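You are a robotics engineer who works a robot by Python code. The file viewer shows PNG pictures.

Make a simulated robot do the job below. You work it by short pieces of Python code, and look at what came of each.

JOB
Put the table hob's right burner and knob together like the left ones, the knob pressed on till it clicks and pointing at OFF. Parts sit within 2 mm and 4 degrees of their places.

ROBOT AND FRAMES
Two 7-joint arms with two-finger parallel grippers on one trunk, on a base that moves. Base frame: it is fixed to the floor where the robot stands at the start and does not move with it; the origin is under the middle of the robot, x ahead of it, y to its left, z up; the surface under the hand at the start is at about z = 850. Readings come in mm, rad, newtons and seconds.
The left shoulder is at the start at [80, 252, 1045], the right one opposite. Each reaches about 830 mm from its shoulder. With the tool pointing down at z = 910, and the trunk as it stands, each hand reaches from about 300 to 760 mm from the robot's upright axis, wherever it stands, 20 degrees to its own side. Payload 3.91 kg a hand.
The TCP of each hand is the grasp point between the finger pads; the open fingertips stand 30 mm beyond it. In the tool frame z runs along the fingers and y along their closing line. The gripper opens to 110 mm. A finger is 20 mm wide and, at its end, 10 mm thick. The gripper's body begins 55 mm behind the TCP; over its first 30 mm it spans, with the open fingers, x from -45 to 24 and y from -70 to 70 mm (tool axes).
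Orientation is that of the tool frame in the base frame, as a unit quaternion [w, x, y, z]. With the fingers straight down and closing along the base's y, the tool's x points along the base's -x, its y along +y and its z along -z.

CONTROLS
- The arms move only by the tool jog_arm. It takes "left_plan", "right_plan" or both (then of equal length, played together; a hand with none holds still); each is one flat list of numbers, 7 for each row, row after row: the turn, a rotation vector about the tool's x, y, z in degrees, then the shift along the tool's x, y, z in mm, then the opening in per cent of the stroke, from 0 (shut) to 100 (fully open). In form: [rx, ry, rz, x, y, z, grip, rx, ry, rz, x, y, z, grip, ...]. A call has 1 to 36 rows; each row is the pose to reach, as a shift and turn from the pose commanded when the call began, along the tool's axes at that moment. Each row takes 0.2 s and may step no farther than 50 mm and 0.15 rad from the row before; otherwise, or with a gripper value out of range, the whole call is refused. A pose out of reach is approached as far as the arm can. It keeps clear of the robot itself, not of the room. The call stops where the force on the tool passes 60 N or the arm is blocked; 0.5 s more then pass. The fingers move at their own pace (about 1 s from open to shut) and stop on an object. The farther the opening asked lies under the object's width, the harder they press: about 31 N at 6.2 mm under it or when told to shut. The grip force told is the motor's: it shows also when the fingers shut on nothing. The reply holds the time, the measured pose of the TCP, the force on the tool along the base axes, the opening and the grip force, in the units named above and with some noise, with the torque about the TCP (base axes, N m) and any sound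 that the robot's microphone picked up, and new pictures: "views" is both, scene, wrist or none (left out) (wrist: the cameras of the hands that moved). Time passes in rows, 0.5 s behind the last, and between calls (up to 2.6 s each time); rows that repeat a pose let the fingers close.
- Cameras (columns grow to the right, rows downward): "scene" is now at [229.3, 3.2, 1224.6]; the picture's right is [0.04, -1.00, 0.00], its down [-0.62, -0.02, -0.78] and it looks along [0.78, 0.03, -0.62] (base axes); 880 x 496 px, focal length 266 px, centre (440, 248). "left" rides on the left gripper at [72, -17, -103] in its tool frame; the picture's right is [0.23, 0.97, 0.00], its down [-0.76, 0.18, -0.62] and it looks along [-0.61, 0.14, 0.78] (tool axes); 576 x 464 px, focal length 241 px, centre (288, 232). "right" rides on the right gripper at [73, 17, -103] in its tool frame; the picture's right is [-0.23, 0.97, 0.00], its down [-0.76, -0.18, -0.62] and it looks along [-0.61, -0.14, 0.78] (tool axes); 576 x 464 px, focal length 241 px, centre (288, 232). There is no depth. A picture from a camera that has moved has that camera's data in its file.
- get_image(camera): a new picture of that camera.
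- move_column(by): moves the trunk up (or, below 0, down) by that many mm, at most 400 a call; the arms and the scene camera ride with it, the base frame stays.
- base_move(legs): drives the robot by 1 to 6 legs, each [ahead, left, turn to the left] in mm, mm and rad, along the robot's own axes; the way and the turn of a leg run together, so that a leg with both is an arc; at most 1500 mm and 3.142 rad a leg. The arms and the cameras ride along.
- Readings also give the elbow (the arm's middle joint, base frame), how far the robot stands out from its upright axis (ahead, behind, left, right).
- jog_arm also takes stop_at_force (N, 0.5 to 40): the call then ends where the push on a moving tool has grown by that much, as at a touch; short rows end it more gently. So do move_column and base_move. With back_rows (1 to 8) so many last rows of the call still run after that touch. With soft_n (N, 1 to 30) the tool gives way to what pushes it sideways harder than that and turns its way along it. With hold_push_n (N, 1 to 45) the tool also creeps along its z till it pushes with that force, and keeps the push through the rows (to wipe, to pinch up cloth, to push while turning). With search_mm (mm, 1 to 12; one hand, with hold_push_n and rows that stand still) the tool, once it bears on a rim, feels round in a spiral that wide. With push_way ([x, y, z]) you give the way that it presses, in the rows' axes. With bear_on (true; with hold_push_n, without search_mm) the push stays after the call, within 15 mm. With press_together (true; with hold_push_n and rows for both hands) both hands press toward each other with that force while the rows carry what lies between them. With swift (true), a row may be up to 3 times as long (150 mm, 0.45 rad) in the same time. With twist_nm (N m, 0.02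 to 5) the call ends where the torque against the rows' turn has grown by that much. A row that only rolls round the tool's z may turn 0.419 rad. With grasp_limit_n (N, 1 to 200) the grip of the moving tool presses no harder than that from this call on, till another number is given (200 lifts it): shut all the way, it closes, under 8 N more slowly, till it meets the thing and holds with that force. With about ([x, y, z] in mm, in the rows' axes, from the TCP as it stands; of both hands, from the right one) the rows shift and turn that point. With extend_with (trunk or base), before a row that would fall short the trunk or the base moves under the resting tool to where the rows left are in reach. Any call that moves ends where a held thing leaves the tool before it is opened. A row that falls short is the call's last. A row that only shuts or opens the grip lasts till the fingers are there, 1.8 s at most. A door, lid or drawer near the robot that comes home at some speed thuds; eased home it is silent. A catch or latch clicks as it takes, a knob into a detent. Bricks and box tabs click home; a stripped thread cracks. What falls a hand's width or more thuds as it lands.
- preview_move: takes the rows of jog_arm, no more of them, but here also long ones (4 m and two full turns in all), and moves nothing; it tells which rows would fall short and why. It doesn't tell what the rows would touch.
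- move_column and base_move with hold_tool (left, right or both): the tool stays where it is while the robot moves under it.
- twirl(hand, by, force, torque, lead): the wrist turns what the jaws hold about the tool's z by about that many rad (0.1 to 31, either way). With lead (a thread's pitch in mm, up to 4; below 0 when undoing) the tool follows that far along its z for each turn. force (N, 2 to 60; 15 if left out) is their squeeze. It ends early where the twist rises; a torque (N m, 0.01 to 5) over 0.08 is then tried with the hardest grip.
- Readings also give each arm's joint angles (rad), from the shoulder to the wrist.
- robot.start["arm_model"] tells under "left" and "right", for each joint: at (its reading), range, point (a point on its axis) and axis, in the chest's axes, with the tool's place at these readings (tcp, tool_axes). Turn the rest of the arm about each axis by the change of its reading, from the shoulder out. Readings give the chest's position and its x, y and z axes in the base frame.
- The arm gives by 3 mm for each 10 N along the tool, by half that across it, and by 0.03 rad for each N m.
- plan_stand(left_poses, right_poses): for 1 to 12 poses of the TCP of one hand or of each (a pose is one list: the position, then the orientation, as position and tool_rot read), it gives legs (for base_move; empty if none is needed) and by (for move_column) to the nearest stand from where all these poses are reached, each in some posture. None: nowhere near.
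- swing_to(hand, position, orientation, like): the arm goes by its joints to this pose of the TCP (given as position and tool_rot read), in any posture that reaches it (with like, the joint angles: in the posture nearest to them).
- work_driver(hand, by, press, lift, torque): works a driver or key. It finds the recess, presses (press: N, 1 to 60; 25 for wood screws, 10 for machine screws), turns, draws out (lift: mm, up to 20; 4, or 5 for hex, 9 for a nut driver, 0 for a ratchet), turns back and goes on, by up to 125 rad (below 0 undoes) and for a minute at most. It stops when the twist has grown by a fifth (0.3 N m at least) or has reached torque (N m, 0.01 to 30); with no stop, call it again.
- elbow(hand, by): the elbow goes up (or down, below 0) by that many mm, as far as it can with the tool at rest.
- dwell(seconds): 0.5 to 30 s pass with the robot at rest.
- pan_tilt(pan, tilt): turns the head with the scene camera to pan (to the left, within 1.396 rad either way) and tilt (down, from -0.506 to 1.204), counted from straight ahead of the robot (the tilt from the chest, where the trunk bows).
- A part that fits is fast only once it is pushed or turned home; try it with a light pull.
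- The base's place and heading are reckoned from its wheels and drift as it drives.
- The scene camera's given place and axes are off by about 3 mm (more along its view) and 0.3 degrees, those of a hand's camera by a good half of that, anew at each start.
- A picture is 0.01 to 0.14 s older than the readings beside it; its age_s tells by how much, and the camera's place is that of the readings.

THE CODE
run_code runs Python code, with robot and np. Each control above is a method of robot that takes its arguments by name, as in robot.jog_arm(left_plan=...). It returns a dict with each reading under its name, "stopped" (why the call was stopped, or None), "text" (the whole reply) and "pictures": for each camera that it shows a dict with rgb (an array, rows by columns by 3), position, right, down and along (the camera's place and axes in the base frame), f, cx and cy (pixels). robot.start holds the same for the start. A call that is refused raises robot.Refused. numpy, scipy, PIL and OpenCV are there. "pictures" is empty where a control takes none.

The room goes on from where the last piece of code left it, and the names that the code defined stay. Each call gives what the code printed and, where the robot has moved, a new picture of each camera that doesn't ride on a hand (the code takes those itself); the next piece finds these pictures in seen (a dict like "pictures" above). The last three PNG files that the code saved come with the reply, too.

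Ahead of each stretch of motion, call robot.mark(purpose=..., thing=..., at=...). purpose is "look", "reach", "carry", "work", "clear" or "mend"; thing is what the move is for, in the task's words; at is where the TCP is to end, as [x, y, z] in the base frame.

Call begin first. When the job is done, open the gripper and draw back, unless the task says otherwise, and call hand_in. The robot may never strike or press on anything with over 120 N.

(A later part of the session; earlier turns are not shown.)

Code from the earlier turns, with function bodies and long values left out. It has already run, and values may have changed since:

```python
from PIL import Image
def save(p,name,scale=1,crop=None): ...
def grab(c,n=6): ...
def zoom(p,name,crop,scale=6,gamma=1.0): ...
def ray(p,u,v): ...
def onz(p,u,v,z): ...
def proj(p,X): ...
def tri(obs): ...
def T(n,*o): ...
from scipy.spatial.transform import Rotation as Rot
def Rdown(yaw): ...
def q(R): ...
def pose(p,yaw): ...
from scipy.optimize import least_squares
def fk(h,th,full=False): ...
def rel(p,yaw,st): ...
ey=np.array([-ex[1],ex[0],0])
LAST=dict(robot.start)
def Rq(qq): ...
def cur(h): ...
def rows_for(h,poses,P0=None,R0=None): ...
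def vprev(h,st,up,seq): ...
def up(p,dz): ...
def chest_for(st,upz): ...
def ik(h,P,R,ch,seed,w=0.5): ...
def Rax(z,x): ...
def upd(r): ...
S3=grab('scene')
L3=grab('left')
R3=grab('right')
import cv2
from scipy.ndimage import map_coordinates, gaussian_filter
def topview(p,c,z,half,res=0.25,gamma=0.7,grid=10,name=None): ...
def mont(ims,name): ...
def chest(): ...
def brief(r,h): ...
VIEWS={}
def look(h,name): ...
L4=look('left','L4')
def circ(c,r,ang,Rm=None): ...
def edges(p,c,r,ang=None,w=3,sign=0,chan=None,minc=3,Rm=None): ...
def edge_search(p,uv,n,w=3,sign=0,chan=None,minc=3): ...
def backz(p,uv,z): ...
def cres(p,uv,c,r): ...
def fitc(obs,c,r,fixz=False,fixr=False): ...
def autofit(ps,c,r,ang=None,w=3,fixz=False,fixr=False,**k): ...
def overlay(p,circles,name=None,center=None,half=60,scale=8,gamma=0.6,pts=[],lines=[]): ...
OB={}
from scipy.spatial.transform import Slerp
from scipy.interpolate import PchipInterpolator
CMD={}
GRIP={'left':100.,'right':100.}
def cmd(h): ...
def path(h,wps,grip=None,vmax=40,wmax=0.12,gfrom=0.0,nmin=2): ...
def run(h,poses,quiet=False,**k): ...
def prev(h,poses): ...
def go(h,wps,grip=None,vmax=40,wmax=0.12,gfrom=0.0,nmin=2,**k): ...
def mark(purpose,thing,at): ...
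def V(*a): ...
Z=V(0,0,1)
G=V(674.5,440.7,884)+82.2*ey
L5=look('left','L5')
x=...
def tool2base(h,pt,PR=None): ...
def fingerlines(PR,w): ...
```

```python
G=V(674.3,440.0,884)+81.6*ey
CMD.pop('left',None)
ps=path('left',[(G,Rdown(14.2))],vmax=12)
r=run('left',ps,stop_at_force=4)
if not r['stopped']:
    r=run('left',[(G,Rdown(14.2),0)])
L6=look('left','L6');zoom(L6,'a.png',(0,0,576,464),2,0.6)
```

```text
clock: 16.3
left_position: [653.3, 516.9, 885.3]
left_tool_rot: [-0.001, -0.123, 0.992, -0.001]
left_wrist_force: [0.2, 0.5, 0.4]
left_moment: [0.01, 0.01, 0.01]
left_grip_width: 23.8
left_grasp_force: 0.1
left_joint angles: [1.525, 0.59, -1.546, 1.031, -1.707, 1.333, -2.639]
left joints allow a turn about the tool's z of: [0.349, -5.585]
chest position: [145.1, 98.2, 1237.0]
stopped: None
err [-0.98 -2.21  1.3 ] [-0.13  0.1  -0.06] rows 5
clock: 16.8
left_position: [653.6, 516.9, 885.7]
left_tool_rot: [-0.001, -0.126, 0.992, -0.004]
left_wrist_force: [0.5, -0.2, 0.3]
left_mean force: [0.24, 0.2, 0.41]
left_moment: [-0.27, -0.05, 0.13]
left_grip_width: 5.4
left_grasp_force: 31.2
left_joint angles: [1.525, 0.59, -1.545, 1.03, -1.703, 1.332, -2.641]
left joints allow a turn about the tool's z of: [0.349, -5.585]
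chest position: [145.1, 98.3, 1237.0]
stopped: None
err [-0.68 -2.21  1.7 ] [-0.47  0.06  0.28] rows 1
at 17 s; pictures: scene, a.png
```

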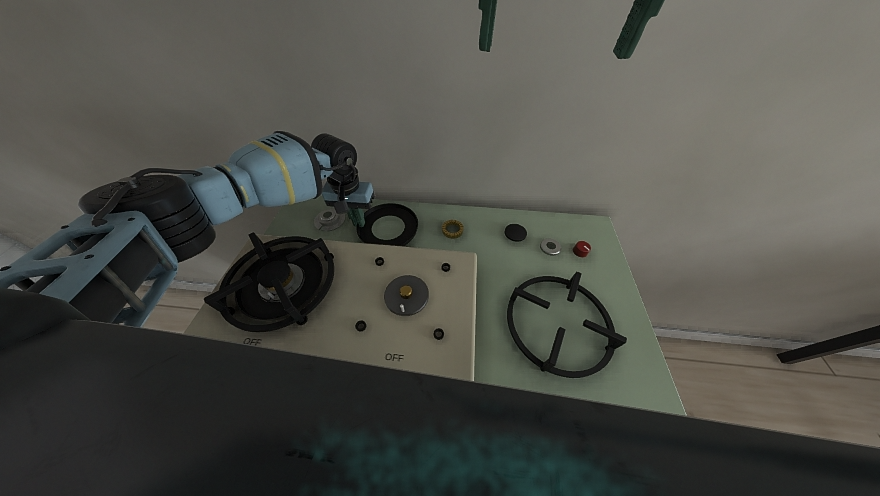

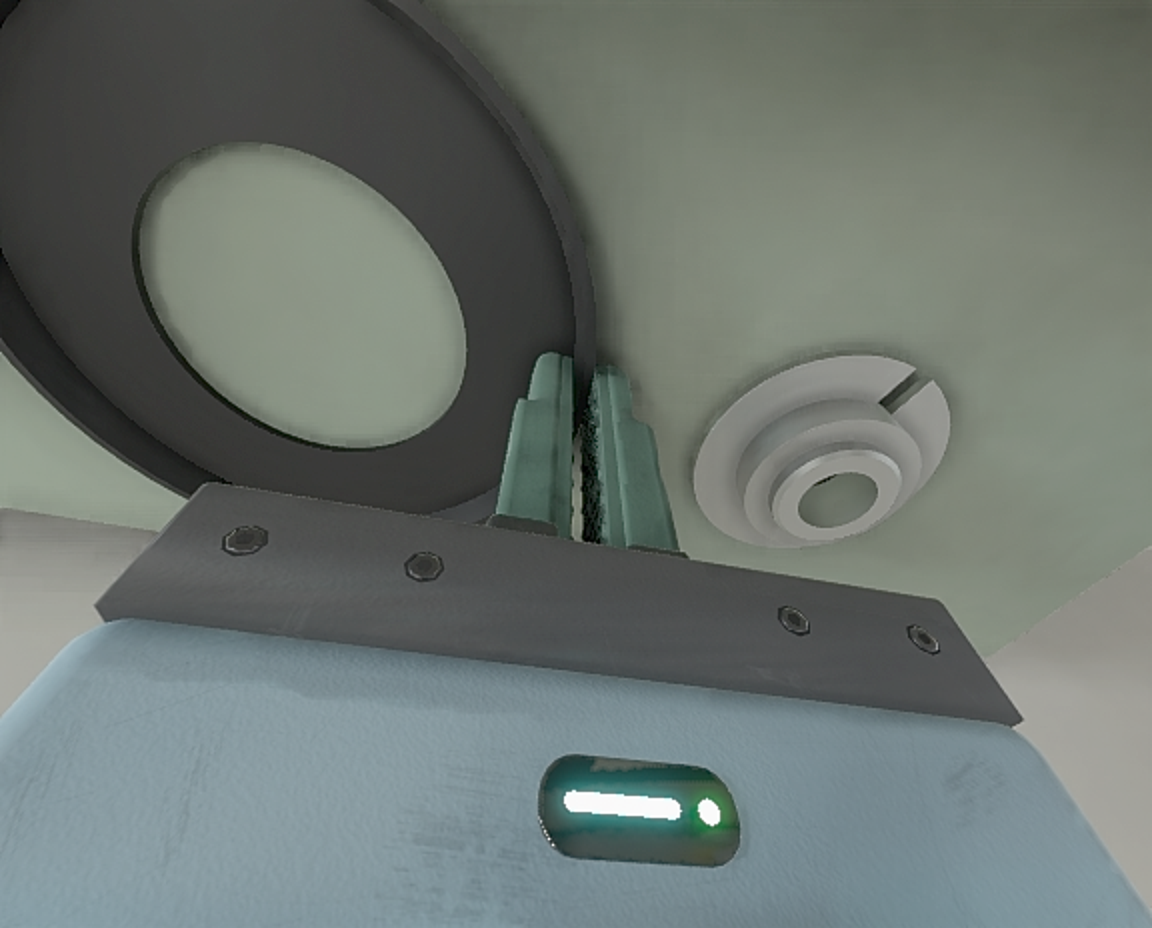

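```python
CMD['left']=(G-V(0.5,1.7,-0.3),Rdown(14.2))
B=V(472,284.5,918)
H=B+80*ey;H[2]=992
mark('carry','drip tray',[H[0],H[1],953])
r=go('left',[(G+Z*30,Rdown(14.2)),(G+V(-4,-8,105),Rdown(14.2)),((G+H)/2*V(1,1,0)+V(10,-15,1015),Rdown(14.2)),(H,Rdown(14.2))],vmax=32)
L7=look('left','L7');zoom(L7,'a.png',(0,0,576,464),2.5,0.6)
```

```text
clock: 20.0
left_position: [452.0, 361.7, 990.1]
left_tool_rot: [0.001, -0.124, 0.992, 0.004]
left_wrist_force: [-0.6, 0.6, -2.1]
left_moment: [0.13, 0.02, -0.02]
left_grip_width: 4.6
left_grasp_force: 30.7
left_joint angles: [1.649, 0.869, -1.567, 2.21, -1.728, 1.545, -1.752]
left joints allow a turn about the tool's z of: [1.222, -4.712]
chest position: [144.7, 98.2, 1237.7]
stopped: None
err [-0.38 -0.36 -1.9 ] [ 0.47 -0.06  0.05] rows 14
at 20 s; pictures: scene, a.png
```

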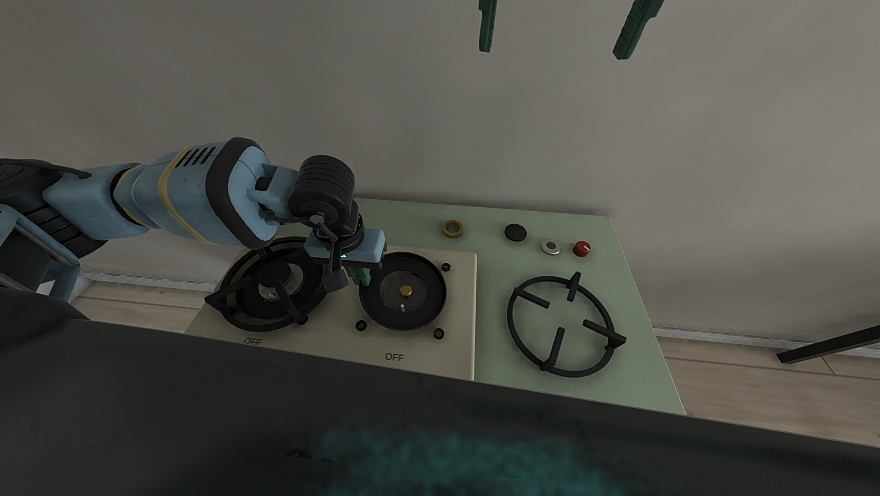

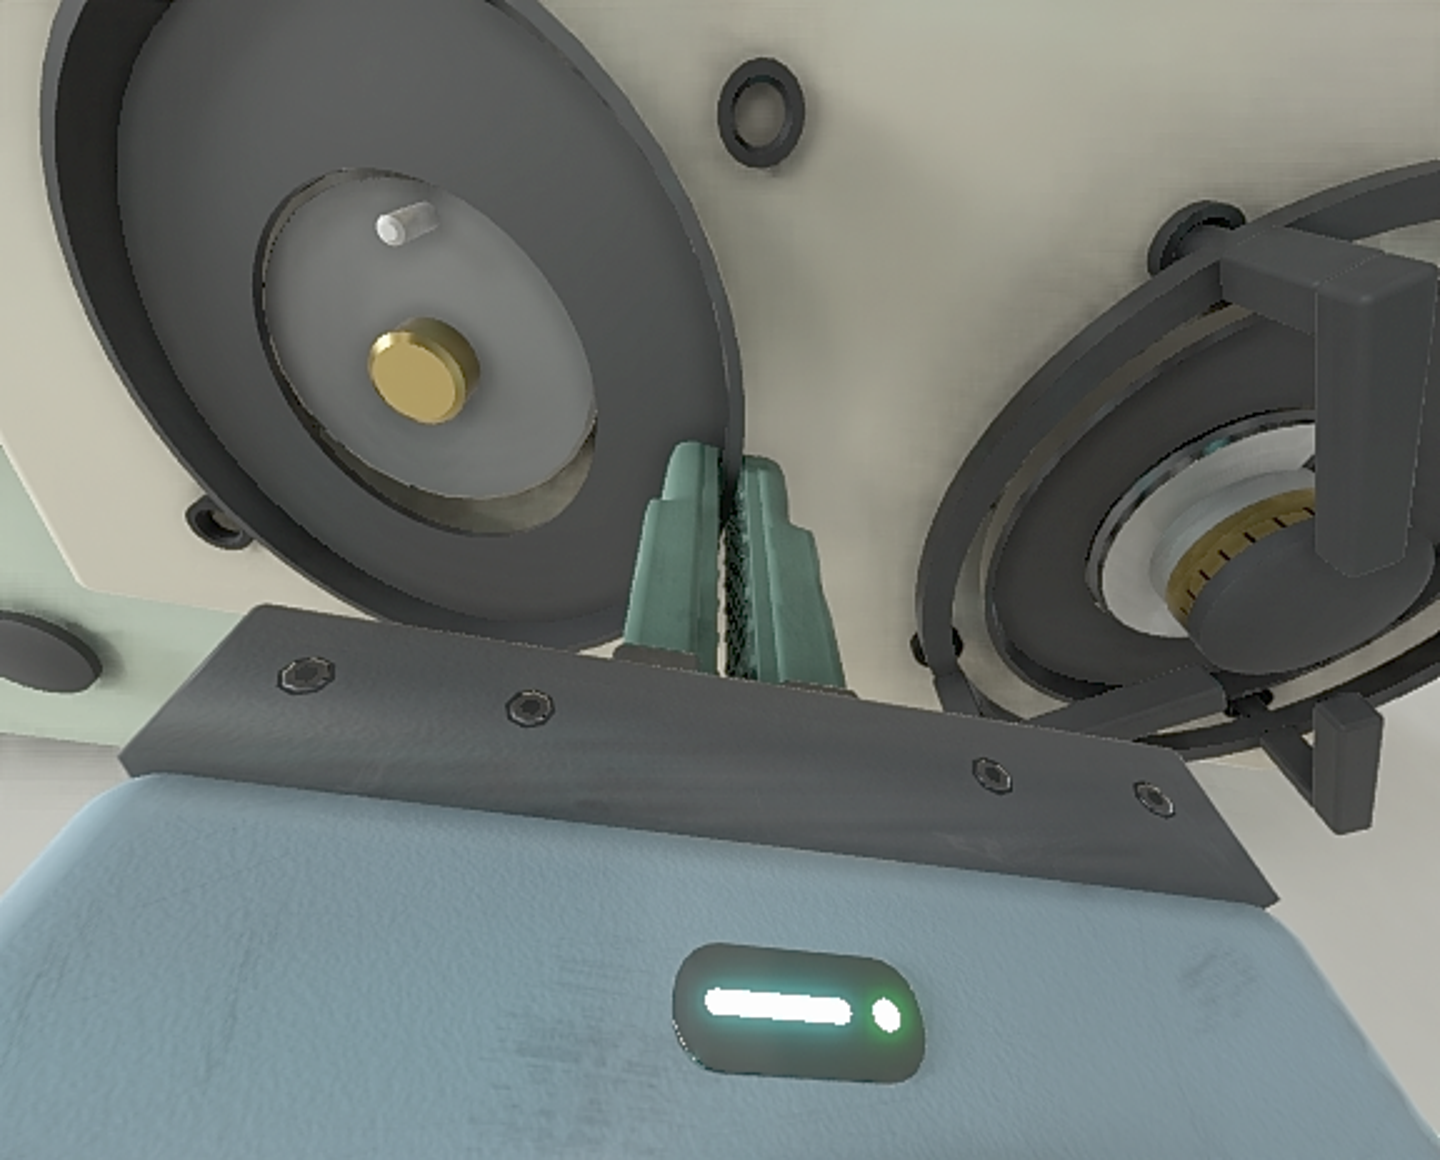

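```python
S7=look('scene','S7')
def backpl(p,uv,c,n):
    d=np.array(p['along'])+np.outer((uv[:,0]-p['cx'])/p['f'],p['right'])+np.outer((uv[:,1]-p['cy'])/p['f'],p['down'])
    o=np.array(p['position']);t=((c-o)@n)/(d@n);return o+d*t[:,None],t
def pres(p,uv,c,n,r):
    X,t=backpl(p,uv,c,n);return (np.linalg.norm(X-c,axis=1)-r)*p['f']/t
def nrm(x): return Rot.from_rotvec([x[3],x[4],0],degrees=True)
def fitpose(obs,x0,fs=0.3):
    def f(x):
        n=nrm(x).apply(Z);return np.concatenate([pres(p,uv,x[:3]+n*h,n,r) for p,uv,r,h in obs])
    s=least_squares(f,x0,loss='soft_l1',f_scale=fs);s=least_squares(f,s.x,loss='cauchy',f_scale=fs)
    return s.x,np.median(np.abs(s.fun))
hole=np.array([(253,275),(275,205),(350,168),(430,187),(510,245),(570,335),(597,430),(570,505),(490,536),(400,508),(320,440),(272,360)])/2.5
rim=np.array([(41,130),(50,35),(70,300),(150,445),(250,548),(340,606),(745,410),(728,290),(680,175),(600,68),(530,5)])/2.5
x,e=fitpose([(L7,hole,44.7,2),(L7,rim,83,14.5)],np.r_[472,283,945,8,0],1);print(x,e)
def refine(ps,x,cs,w=2):
    for it in range(2):
        Rm=nrm(x);n=Rm.apply(Z);obs=[]
        for p in ps:
            for c in cs:
                r,h=c[:2];k=c[2] if len(c)>2 else {}
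                obs.append((p,edges(p,x[:3]+n*h,r,w=w,Rm=Rm,**k),r,h))
        x,e=fitpose(obs,x)
    return x,e,obs
def cpts(p,x,cs):
    Rm=nrm(x);n=Rm.apply(Z);return [proj(p,circ(x[:3]+n*c[1],c[0],np.arange(0,360,5.),Rm)) for c in cs]
TR=[(44.7,2),(83,14.5,dict(sign=1))]
xt,e,obs=refine([L7],x,TR);print(xt,e)
print('L6',refine([L6],np.r_[673.6,438,851,0,0],TR,4)[:2])
overlay(L7,[],'a.png',center=(160,130),half=150,scale=4,pts=cpts(L7,xt,TR))
for n in ['S3','L3','R3']: print(n,autofit([VIEWS[n]],(471,284.5,922),43,w=3,fixz=True,sign=1)[:3])
print('disc L7',autofit([L7],(472,284.5,922),43,ang=np.arange(-100,40,3),w=4,fixz=True)[:3])
T('jet top',(S3,405.8,290),(L7,415/2.5,379/2.5));T('jet top',(L3,203.3,84.5),(L7,415/2.5,379/2.5))
T('sockNL',(S3,361.2,325.5),(L7,762/2.5,113/2.5));T('sockNL',(L3,242.3,49.3),(L7,762/2.5,113/2.5))
zoom(L7,'b.png',(90,55,250,225),7,0.7)
```

```text
[471.95 290.04 939.77   9.88   2.18] 1.0675348381138892
[470.93 289.89 942.62  11.52   2.54] 0.38370785396980056
L6 (array([674.33, 440.51, 849.96,   0.32,   0.51]), np.float64(0.1808427115979609))
S3 (array([467.72, 283.05, 922.  ,  45.55]), np.float64(0.12), 83)
L3 (array([472.47, 285.07, 922.  ,  45.13]), np.float64(0.1), 90)
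R3 (array([470.69, 287.59, 922.  ,  43.9 ]), np.float64(0.19), 52)
disc L7 (array([475.24, 284.38, 922.  ,  44.66]), np.float64(0.15), 19)
jet top [471.66 284.43 938.25] [array([ 0.2, -1.2]), array([ 0.6, -3.8])]
jet top [471.31 285.38 943.66] [array([0.3, 0.2]), array([-1. , -0.5])]
sockNL [383.42 340.12 910.82] [array([ 0.7, -0.4]), array([ 2.2, -1.3])]
sockNL [384.16 338.11 924.63] [array([0.1, 0.4]), array([ 0. , -1.5])]
at 20 s; pictures: a.png, b.png
```

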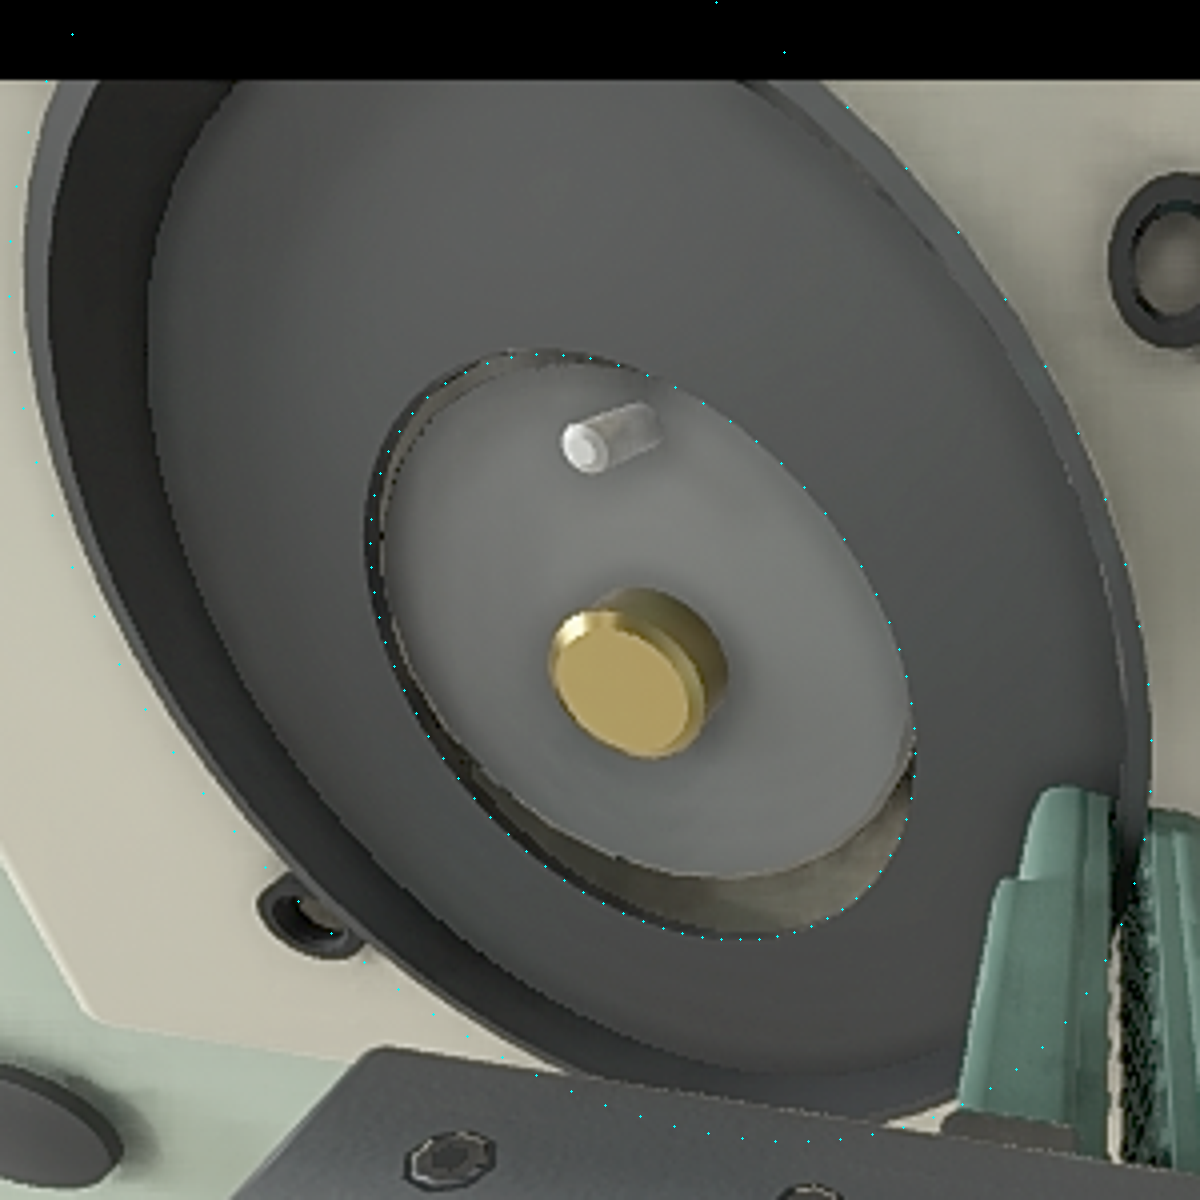

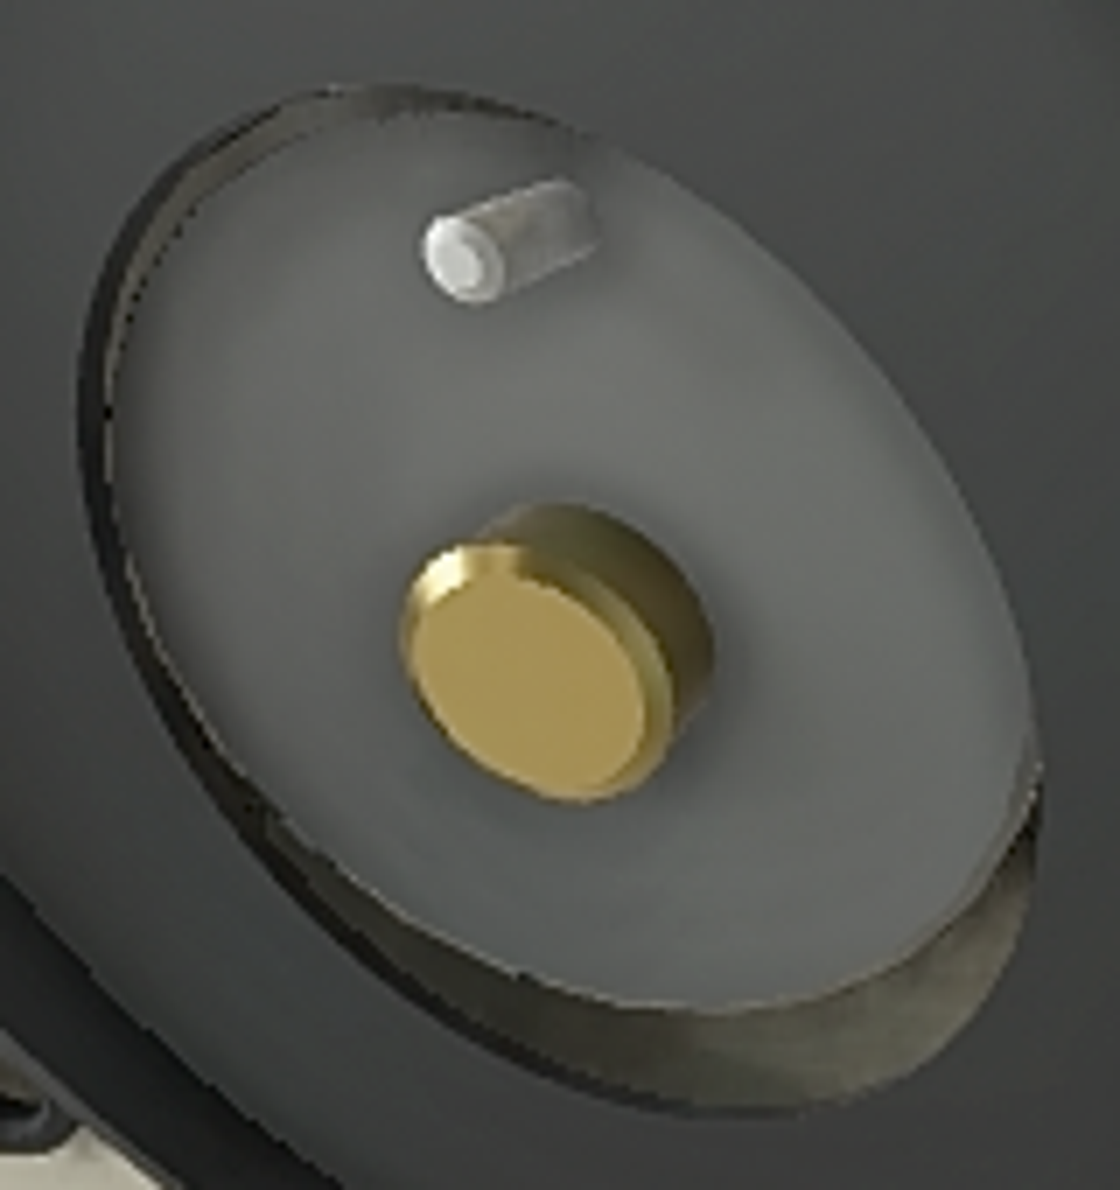

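```python
c0=V(674.3,440.3,850)
ims=[]
for p,c in[(L5,V(674.7,439.8,850)),(L6,V(674.3,440.5,850))]:
    ims.append(overlay(p,[np.r_[c+Z*2,44.7],np.r_[c+Z*14.5,83],np.r_[c+Z*14.5,80],np.r_[c+Z*2,80]],center=(150,130),half=150,scale=3,gamma=0.45))
mont(ims,'a.png')
zoom(L7,'b.png',(250,120,340,230),10,0.5)
zoom(S7,'c.png',(340,240,460,345),9,0.5)
```

```text
at 20 s; pictures: a.png, b.png, c.png
```

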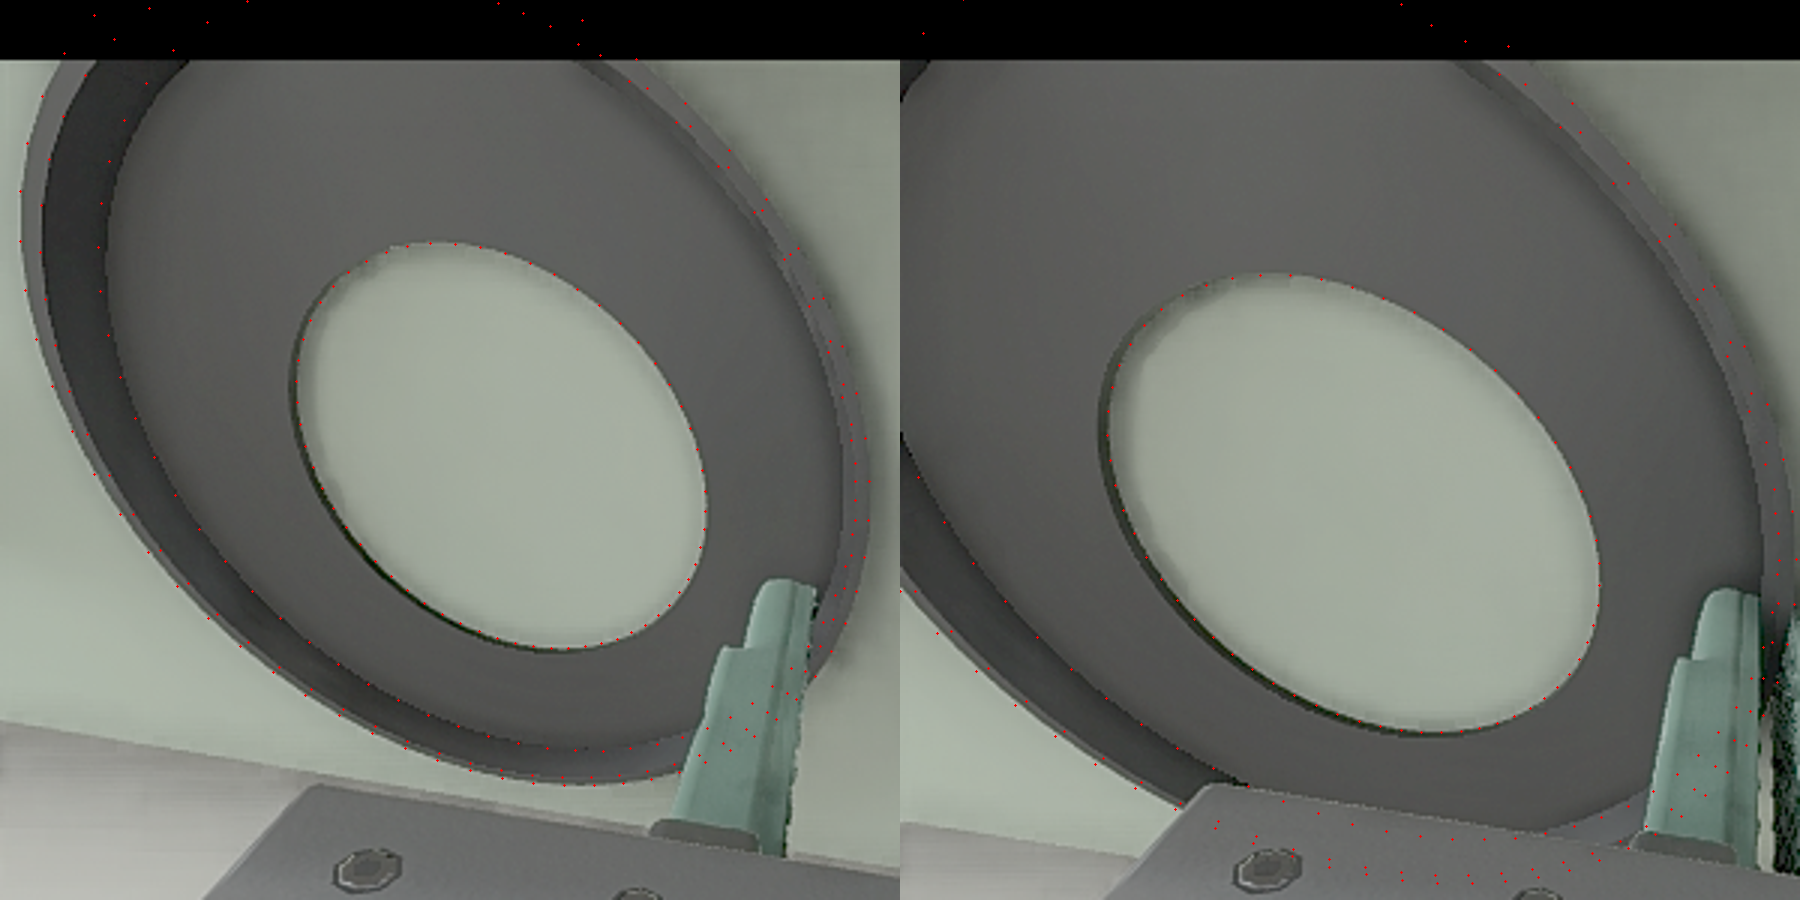

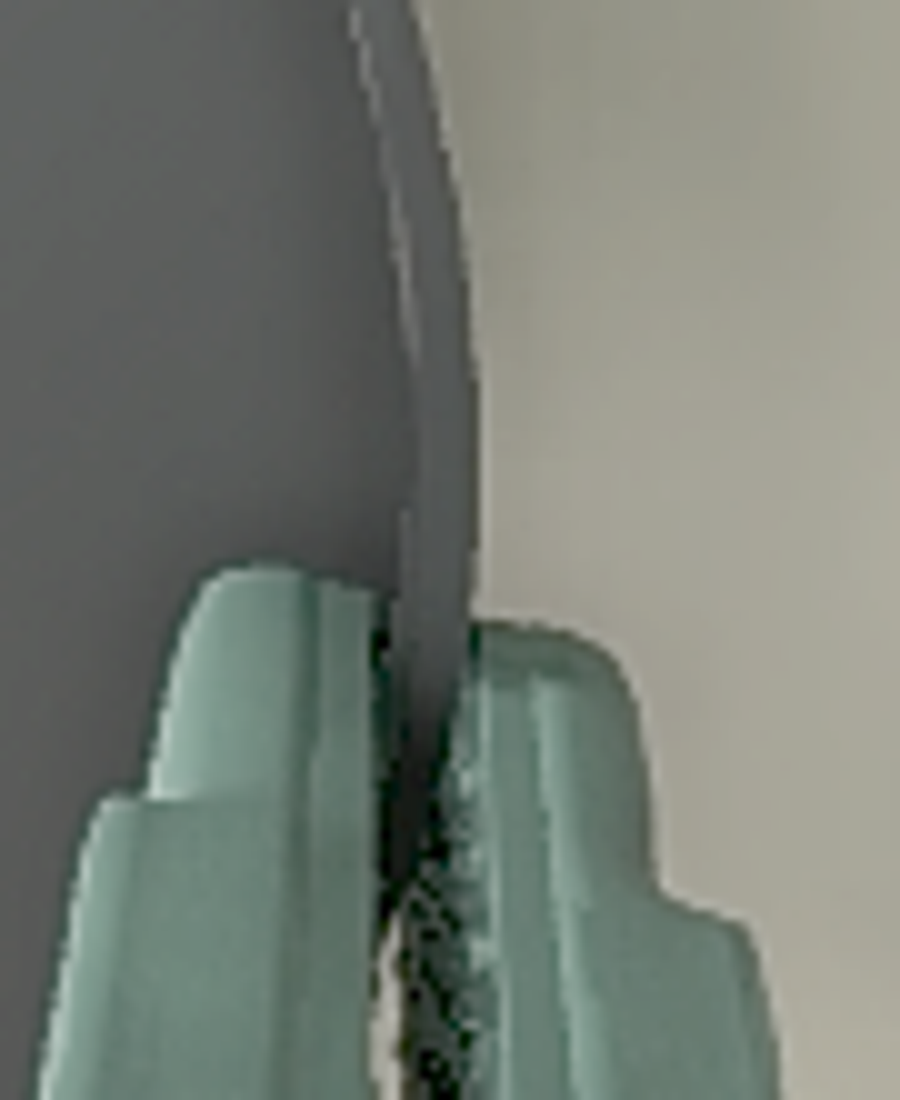

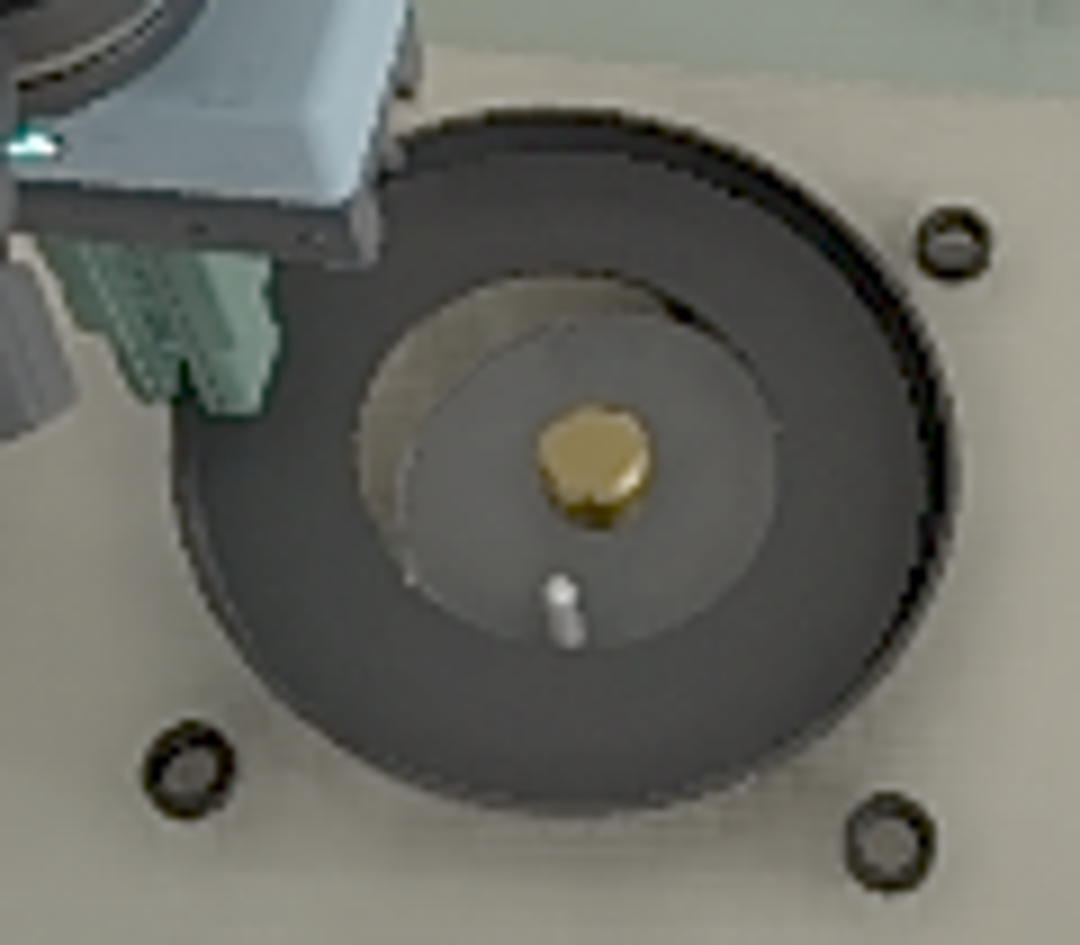

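```python
from matplotlib.path import Path as MPath
```

```text
Traceback (most recent call last):
  File "code25", line 2, in <module>
    from matplotlib.path import Path as MPath
ModuleNotFoundError: No module named 'matplotlib'
at 20 s; pictures: none, as the robot has not moved
```

```python
def inpoly(poly,r,z):
    poly=np.array(poly,float);ins=np.zeros(r.shape,bool)
    for (a,b),(c,d) in zip(poly,np.roll(poly,-1,0)):
        if b!=d: ins^=((b>z)!=(d>z))&(r<(c-a)*(z-b)/(d-b)+a)
    return ins
def hidden_by(p,X,x,prof,eps=0.6):
    n=nrm(x).apply(Z);d=np.array(p['position'])-X;d/=np.linalg.norm(d,axis=1)[:,None]
    t=np.r_[np.arange(eps,30,0.3),np.arange(30,90,0.8)];Q=X[:,None]+d[:,None]*t[None,:,None]-x[:3]
    z=Q@n;r=np.linalg.norm(Q-z[...,None]*n,axis=-1)
    return inpoly(prof,r,z).any(1)
def hand_hidden(p,X,m=1.5):
    if not p.get('tcp'): return np.zeros(len(X),bool)
    P,R=p['tcp'];w=p.get('w',110)/2
    a=R.inv().apply(X-P);c=R.inv().apply(np.array(p['position'])-P)
    t=np.linspace(0.003,0.75,400);Q=a[:,None]+(c-a)[:,None]*t[None,:,None];x,y,z=Q[...,0],np.abs(Q[...,1]),Q[...,2]
    f=(np.abs(x)<10+m)&(z<30+m)&(y>w-m*.7)&(y<w+m+np.where(z>10,10,17))
    b=(z<-53)&(x<25)&(x>-46)&(y<72)
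    return (f|b).any(1)
def model_edges(p,x,prof,use=None,w=2,occ=[],step=4,minc=3,sep=2.5,angs={}):
    Rm=nrm(x);n=Rm.apply(Z);ang=np.arange(0,360,step*1.0);vis={};uvs={};dense={}
    for i,(r,h) in enumerate(prof):
        if r<=0.01: continue
        X=circ(x[:3]+n*h,r,ang,Rm);v=~hidden_by(p,X,x,prof)
        Xd=circ(x[:3]+n*h,r,np.arange(0,360,0.5),Rm);dense[i]=proj(p,Xd)[v[(np.round(np.arange(0,360,0.5)/step).astype(int))%len(ang)]]
        v&=~hand_hidden(p,X)
        for xo,po in occ: v&=~hidden_by(p,X,xo,po)
        if i in angs: v&=((ang-angs[i][0])%360<=(angs[i][1]-angs[i][0])%360)
        vis[i]=v;uvs[i]=proj(p,X)
    out=[]
    for i in vis:
        if use is not None and i not in use: continue
        r,h=prof[i];v=vis[i].copy()
        X=circ(x[:3]+n*h,r,ang,Rm)
        # silhouette: ray continuing beyond the point does not enter the solid
        pp=dict(p);d=X-np.array(p['position']);d/=np.linalg.norm(d,axis=1)[:,None]
        t=np.arange(0.4,12,0.3);Q=X[:,None]+d[:,None]*t[None,:,None]-x[:3];z=Q@n;rr=np.linalg.norm(Q-z[...,None]*n,axis=-1)
        sil=~inpoly(prof,rr,z).any(1)
        for j in vis:
            if j!=i and len(dense[j]):
                dm=np.linalg.norm(uvs[i][:,None]-dense[j][None],axis=-1).min(1);v&=(dm>sep)|sil
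        if v.sum():
            e=edges(p,x[:3]+n*h,r,ang[v],w=w,Rm=Rm,minc=minc)
            if len(e): out.append((p,e,i))
    return out
def fitmodel(ps,xs,proff,k0=[],free=(0,1),ws=(3,1.5,1.2),shared=False,**kw):
    """xs: pose per view (or a shared one); proff(k)->profile"""
    xs=[np.array(x,float) for x in xs];k=np.array(k0,float);free=list(free);nf=len(free)
    if not callable(proff): pr=proff;proff=lambda k:pr
    for w in ws:
        obs=[model_edges(p,xs[0 if shared else a],proff(k),w=w,**kw) for a,p in enumerate(ps)]
        def un(v):
            ys=[x.copy() for x in xs]
            for a,y in enumerate(ys): y[free]=v[a*nf:(a+1)*nf]
            return ys,v[len(xs)*nf:]
        def f(v):
            ys,kk=un(v);pr_=proff(kk);res=[]
            for a,o in enumerate(obs):
                y=ys[0 if shared else a];n=nrm(y).apply(Z)
                for p,uv,i in o: res.append(pres(p,uv,y[:3]+n*pr_[i][1],n,pr_[i][0]))
            return np.concatenate(res+[(kk-np.array(k0))*0.05])
        v=np.r_[np.concatenate([x[free] for x in xs]),k]
        s=least_squares(f,v,loss='soft_l1',f_scale=0.4);s=least_squares(f,s.x,loss='cauchy',f_scale=0.3)
        xs,k=un(s.x)
    return xs,k,round(float(np.median(np.abs(s.fun))),2),len(s.fun),obs
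def mpts(p,x,prof,step=4):
    Rm=nrm(x);n=Rm.apply(Z);out=[]
    for r,h in prof:
        if r>0.01:
            X=circ(x[:3]+n*h,r,np.arange(0,360,step*1.),Rm);out.append(proj(p,X[~hidden_by(p,X,x,prof)&~hand_hidden(p,X)]))
    return out
L4['w']=110;L5['w']=23.8;L6['w']=5;L7['w']=4.6
def look(h,name):
    p=grab(h);p['cam']=h
    if h!='scene': p['tcp']=cur(h);p['w']=LAST[h+'_grip_width']
    VIEWS[name]=p;return p
trayf=lambda k:[(k[0],0),(k[0],k[1]),(k[2],k[1]),(k[3],k[4]),(k[5],k[4]),(k[6],0)]
xs,k,e,n,obs=fitmodel([L4,L5,L6],[np.r_[674.4,440.6,850,0,0],np.r_[674.7,439.8,850,0,0],np.r_[674.3,440.5,850,0,0]],trayf,[45.3,2,79.5,80,14,83,83]);print(xs,k,e,n)
TRAY=trayf(k)
xs,_,e,n,obs=fitmodel([L7],[xt],TRAY,free=range(5),ws=(5,3,1.5));print(xs,e,n);xt=xs[0]
print(fitmodel([S7],[xt-[3,1,0,0,0]],TRAY,free=range(5),ws=(3,2,1.5))[:4])
overlay(L7,[],'a.png',center=(160,130),half=150,scale=4,pts=mpts(L7,xt,TRAY,2));
```

```text
[array([674.91, 440.5 , 850.  ,   0.  ,   0.  ]), array([675.44, 439.43, 850.  ,   0.  ,   0.  ]), array([675.05, 440.14, 850.  ,   0.  ,   0.  ])] [45.47  2.75 77.79 80.81 12.71 83.85 82.09] 0.12 637
[array([471.45, 289.38, 941.04,  11.64,   3.62])] 0.12 204
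([array([464.8 , 286.05, 942.15,  11.82,   4.38])], array([], dtype=float64), 0.21, 205)
at 20 s; pictures: a.png
```

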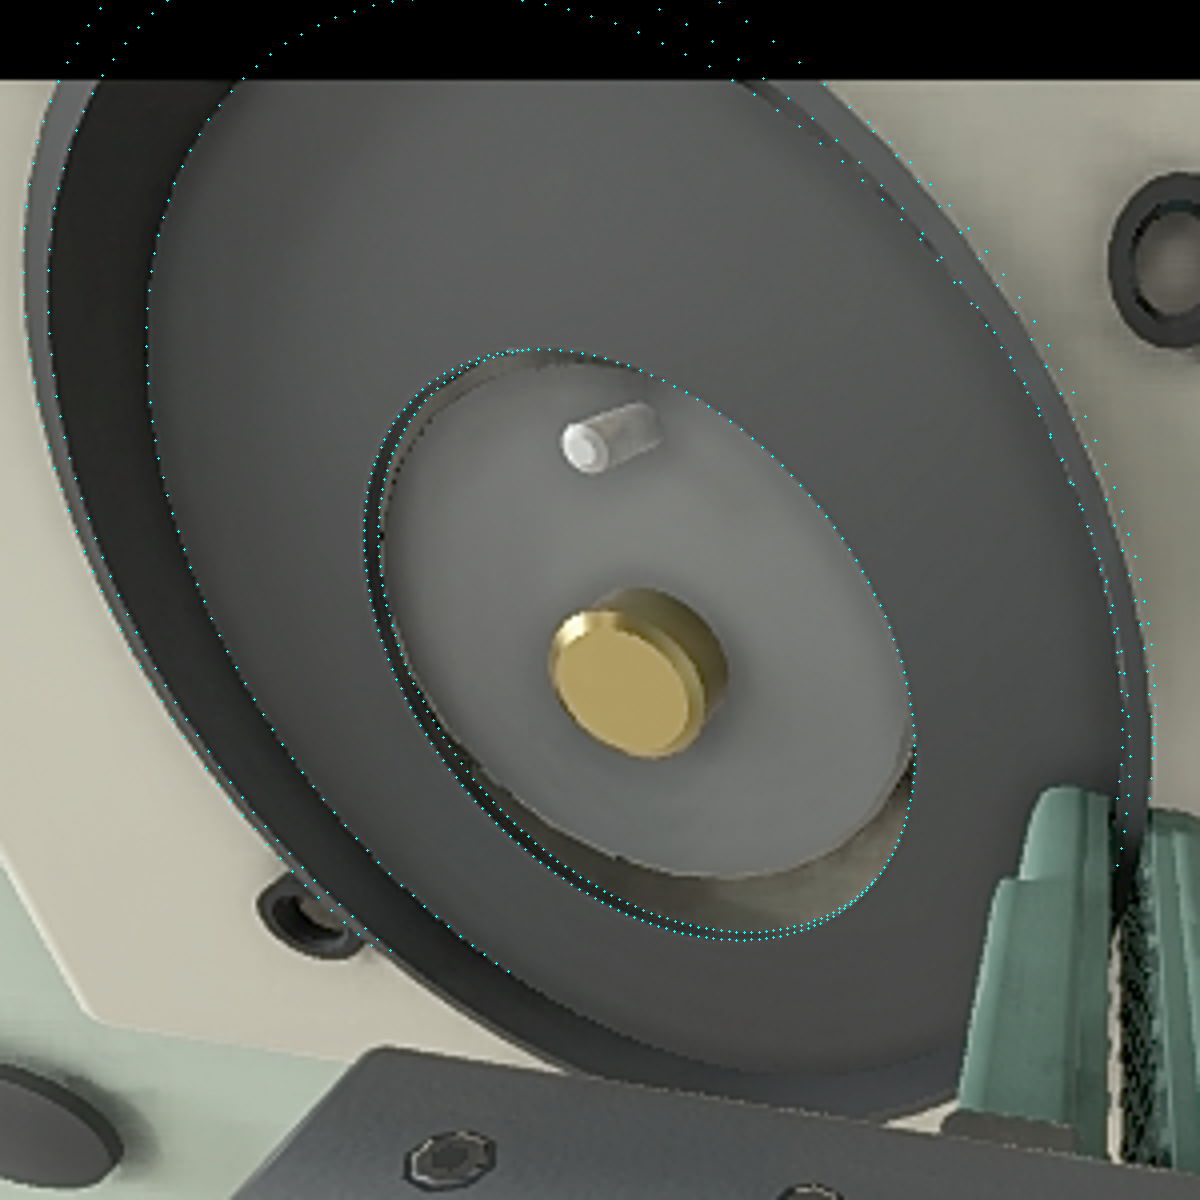

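```python
def held_target(h,x,c,dyaw=0,PR=None):
    """TCP pose (measured terms) that brings held part (pose x) level with its origin at c"""
    P,R=PR or cur(h);D=Rot.from_euler('z',dyaw,degrees=True)*nrm(x).inv()
    return np.array(c,float)+D.apply(P-x[:3]),D*R
def to_cmd(h,PR,kp=1.0,kr=1.0):
    P,R=cur(h);Pc,Rc=cmd(h)
    return PR[0]+(Pc-P)*kp,Rot.from_rotvec((Rc*R.inv()).as_rotvec()*kr)*PR[1]
tg=held_target('left',xt,(473.8,284.7,935));print(tg[0])
r=go('left',[to_cmd('left',tg,0.7)],vmax=8,wmax=0.06,stop_at_force=4)
L8=look('left','L8');zoom(L8,'a.png',(0,0,576,464),2.5,0.6)
```

```text
[451.77 365.3  967.15]
clock: 21.6
left_position: [452.2, 364.8, 967.7]
left_tool_rot: [0.019, -0.123, 0.987, -0.102]
left_wrist_force: [0.3, 0.6, -1.5]
left_moment: [0.13, -0.02, -0.01]
left_grip_width: 4.5
left_grasp_force: 31.2
left_joint angles: [1.539, 1.0, -1.534, 2.218, -1.751, 1.304, -1.881]
left joints allow a turn about the tool's z of: [1.047, -4.887]
chest position: [144.6, 98.2, 1237.7]
stopped: None
err [ 0.16 -0.75 -0.78] [ 0.3  -0.   -0.02] rows 6
at 22 s; pictures: scene, a.png
```

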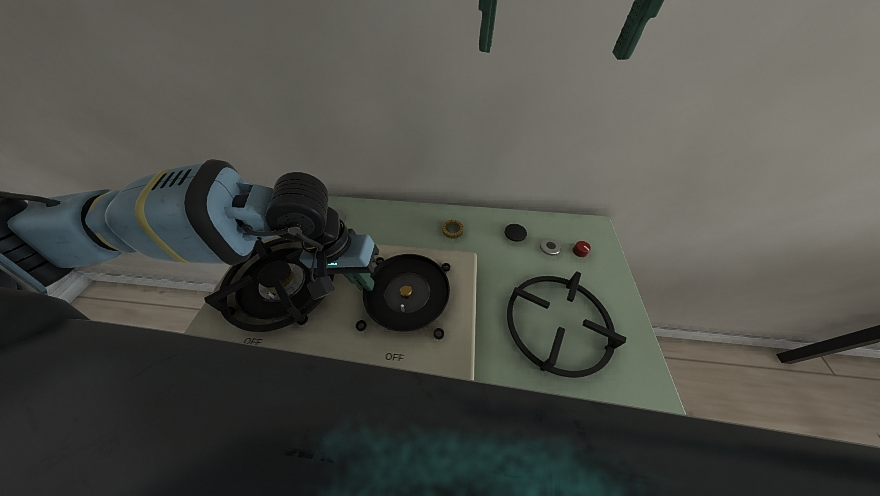

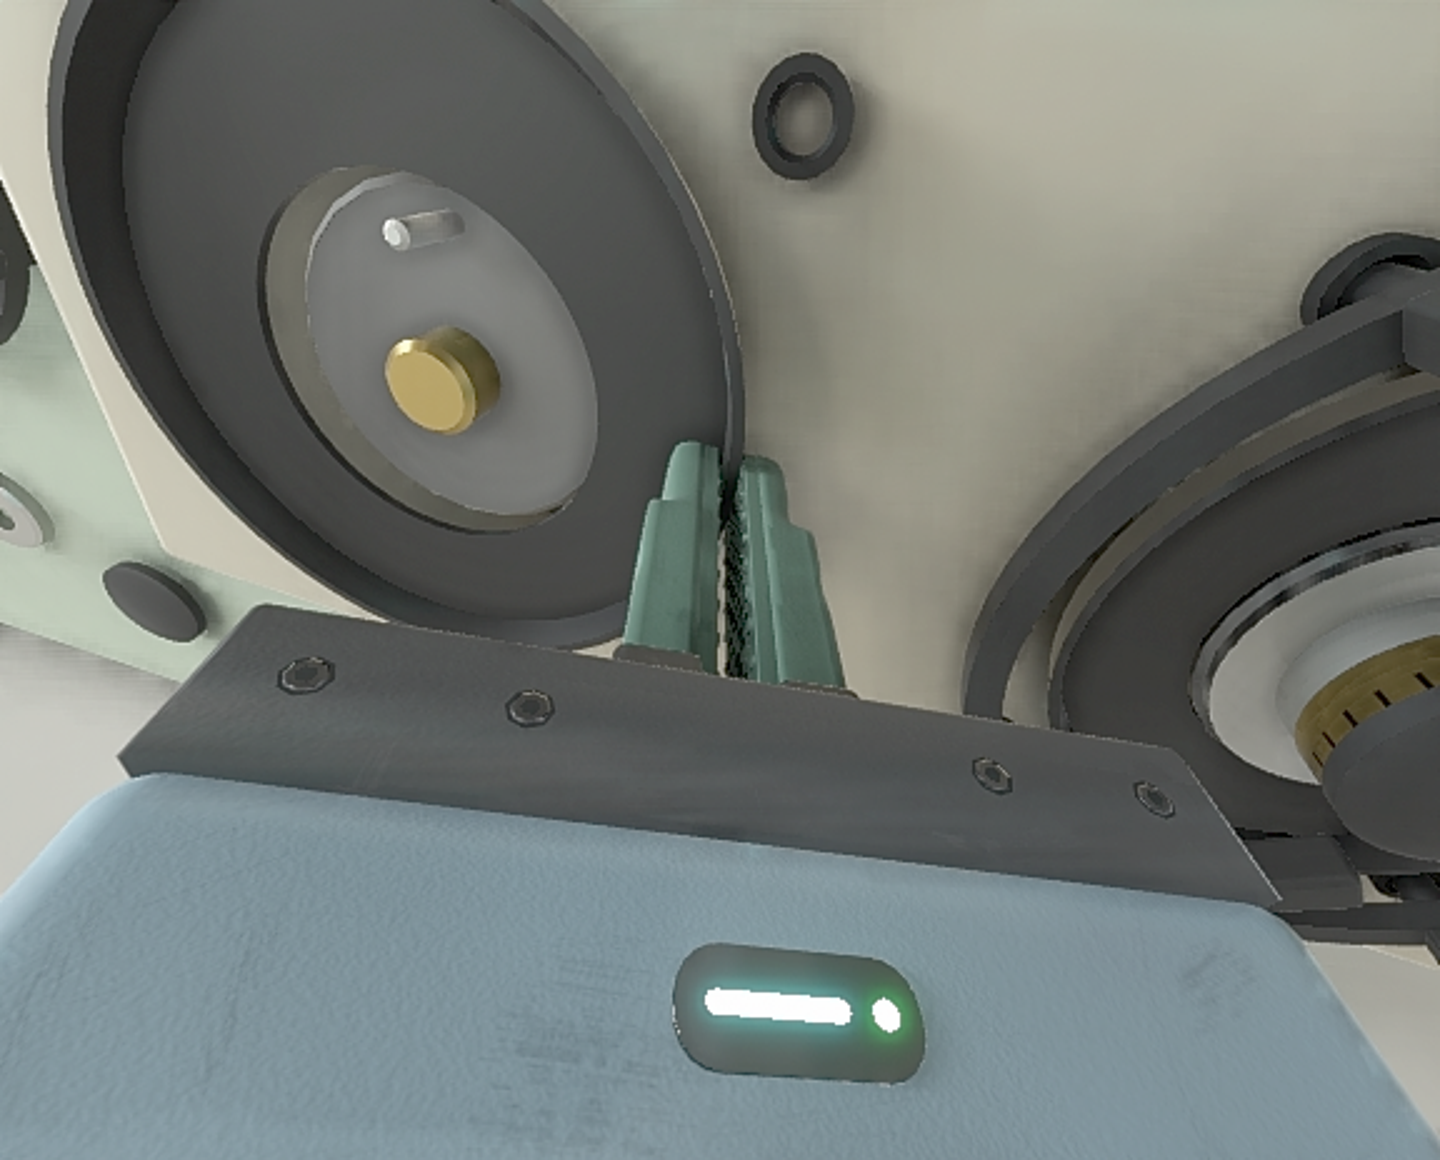

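```python
xs,_,e,n,obs=fitmodel([L8],[np.r_[474,285,934,1,0]],TRAY,free=range(5),ws=(5,3,1.5));print(xs,e,n);xt8=xs[0]
T('jet',(L7,90+528/7,55+680/7),(L8,425/2.5,390/2.5))
T('ign',(L7,90+455/7,55+258/7),(L8,394/2.5,235/2.5))
T('sock',(L7,762/2.5,113/2.5),(L8,803/2.5,117/2.5))
for nm,c,r in [('jet',(472,284.5,940),9.5),('sock out',(384,338,924),10),('sock in',(384,338,924),7)]:
    o=[]
    for p in (L7,L8):
        x,e,n,ob=autofit([p],c,r,w=2.5,fixz=True);print(nm,x,e,n);o+=ob
    print('  ',fitc(o,c,r))
bossf=lambda k:[(0,0),(k[0],0),(k[0],k[1]-1.5),(k[0]-1.5,k[1]),(k[2],k[1]),(k[2],k[3]-1.5),(k[4],k[3]),(0,k[3])]
k0=[44.7,5,11.3,21,9.8]
xs,k,e,n,obs=fitmodel([L7,L8],[np.r_[474,284.5,918,0,0]],bossf,k0,free=(0,1,2),shared=True,angs={1:(-100,40),2:(-100,40),3:(-100,40)});print(xs,k,e,n)
BOSS=bossf(k);xb=xs[0]
mont([overlay(p,[],center=(172,145),half=80,scale=6,pts=mpts(p,xb,BOSS,4)) for p in (L7,L8)],'a.png')
```

```text
[array([471.76, 283.07, 932.91,   0.58,   0.08])] 0.14 218
jet [475.18 283.13 935.95] [array([-0.4, -1.7]), array([0.3, 1.8])]
ign [439.78 273.73 941.74] [array([-0.4, -2.1]), array([0.3, 2.2])]
sock [383.78 338.2  924.15] [array([ 0.4, -2.2]), array([-0.6,  2.5])]
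jet [472.52 284.32 940.    10.55] 0.25 49
jet [471.55 285.14 940.    10.03] 0.11 83
   (array([475.21, 282.48, 934.85,  10.46]), np.float64(0.1713600063143098), 132)
sock out [385.22 338.54 924.     9.83] 0.07 90
sock out [383.31 338.03 924.     9.8 ] 0.09 90
   (array([383.41, 337.81, 921.53,   9.97]), np.float64(0.32394478092316226), 180)
sock in [384.59 338.04 924.     6.29] 0.24 72
sock in [383.9  337.71 924.     6.38] 0.18 72
   (array([384.03, 338.  , 925.12,   6.23]), np.float64(0.4777392838283988), 144)
[array([477.8 , 282.26, 909.57,   0.  ,   0.  ])] [49.8   4.13 10.62 21.87 11.57] 0.33 204
at 22 s; pictures: a.png
```

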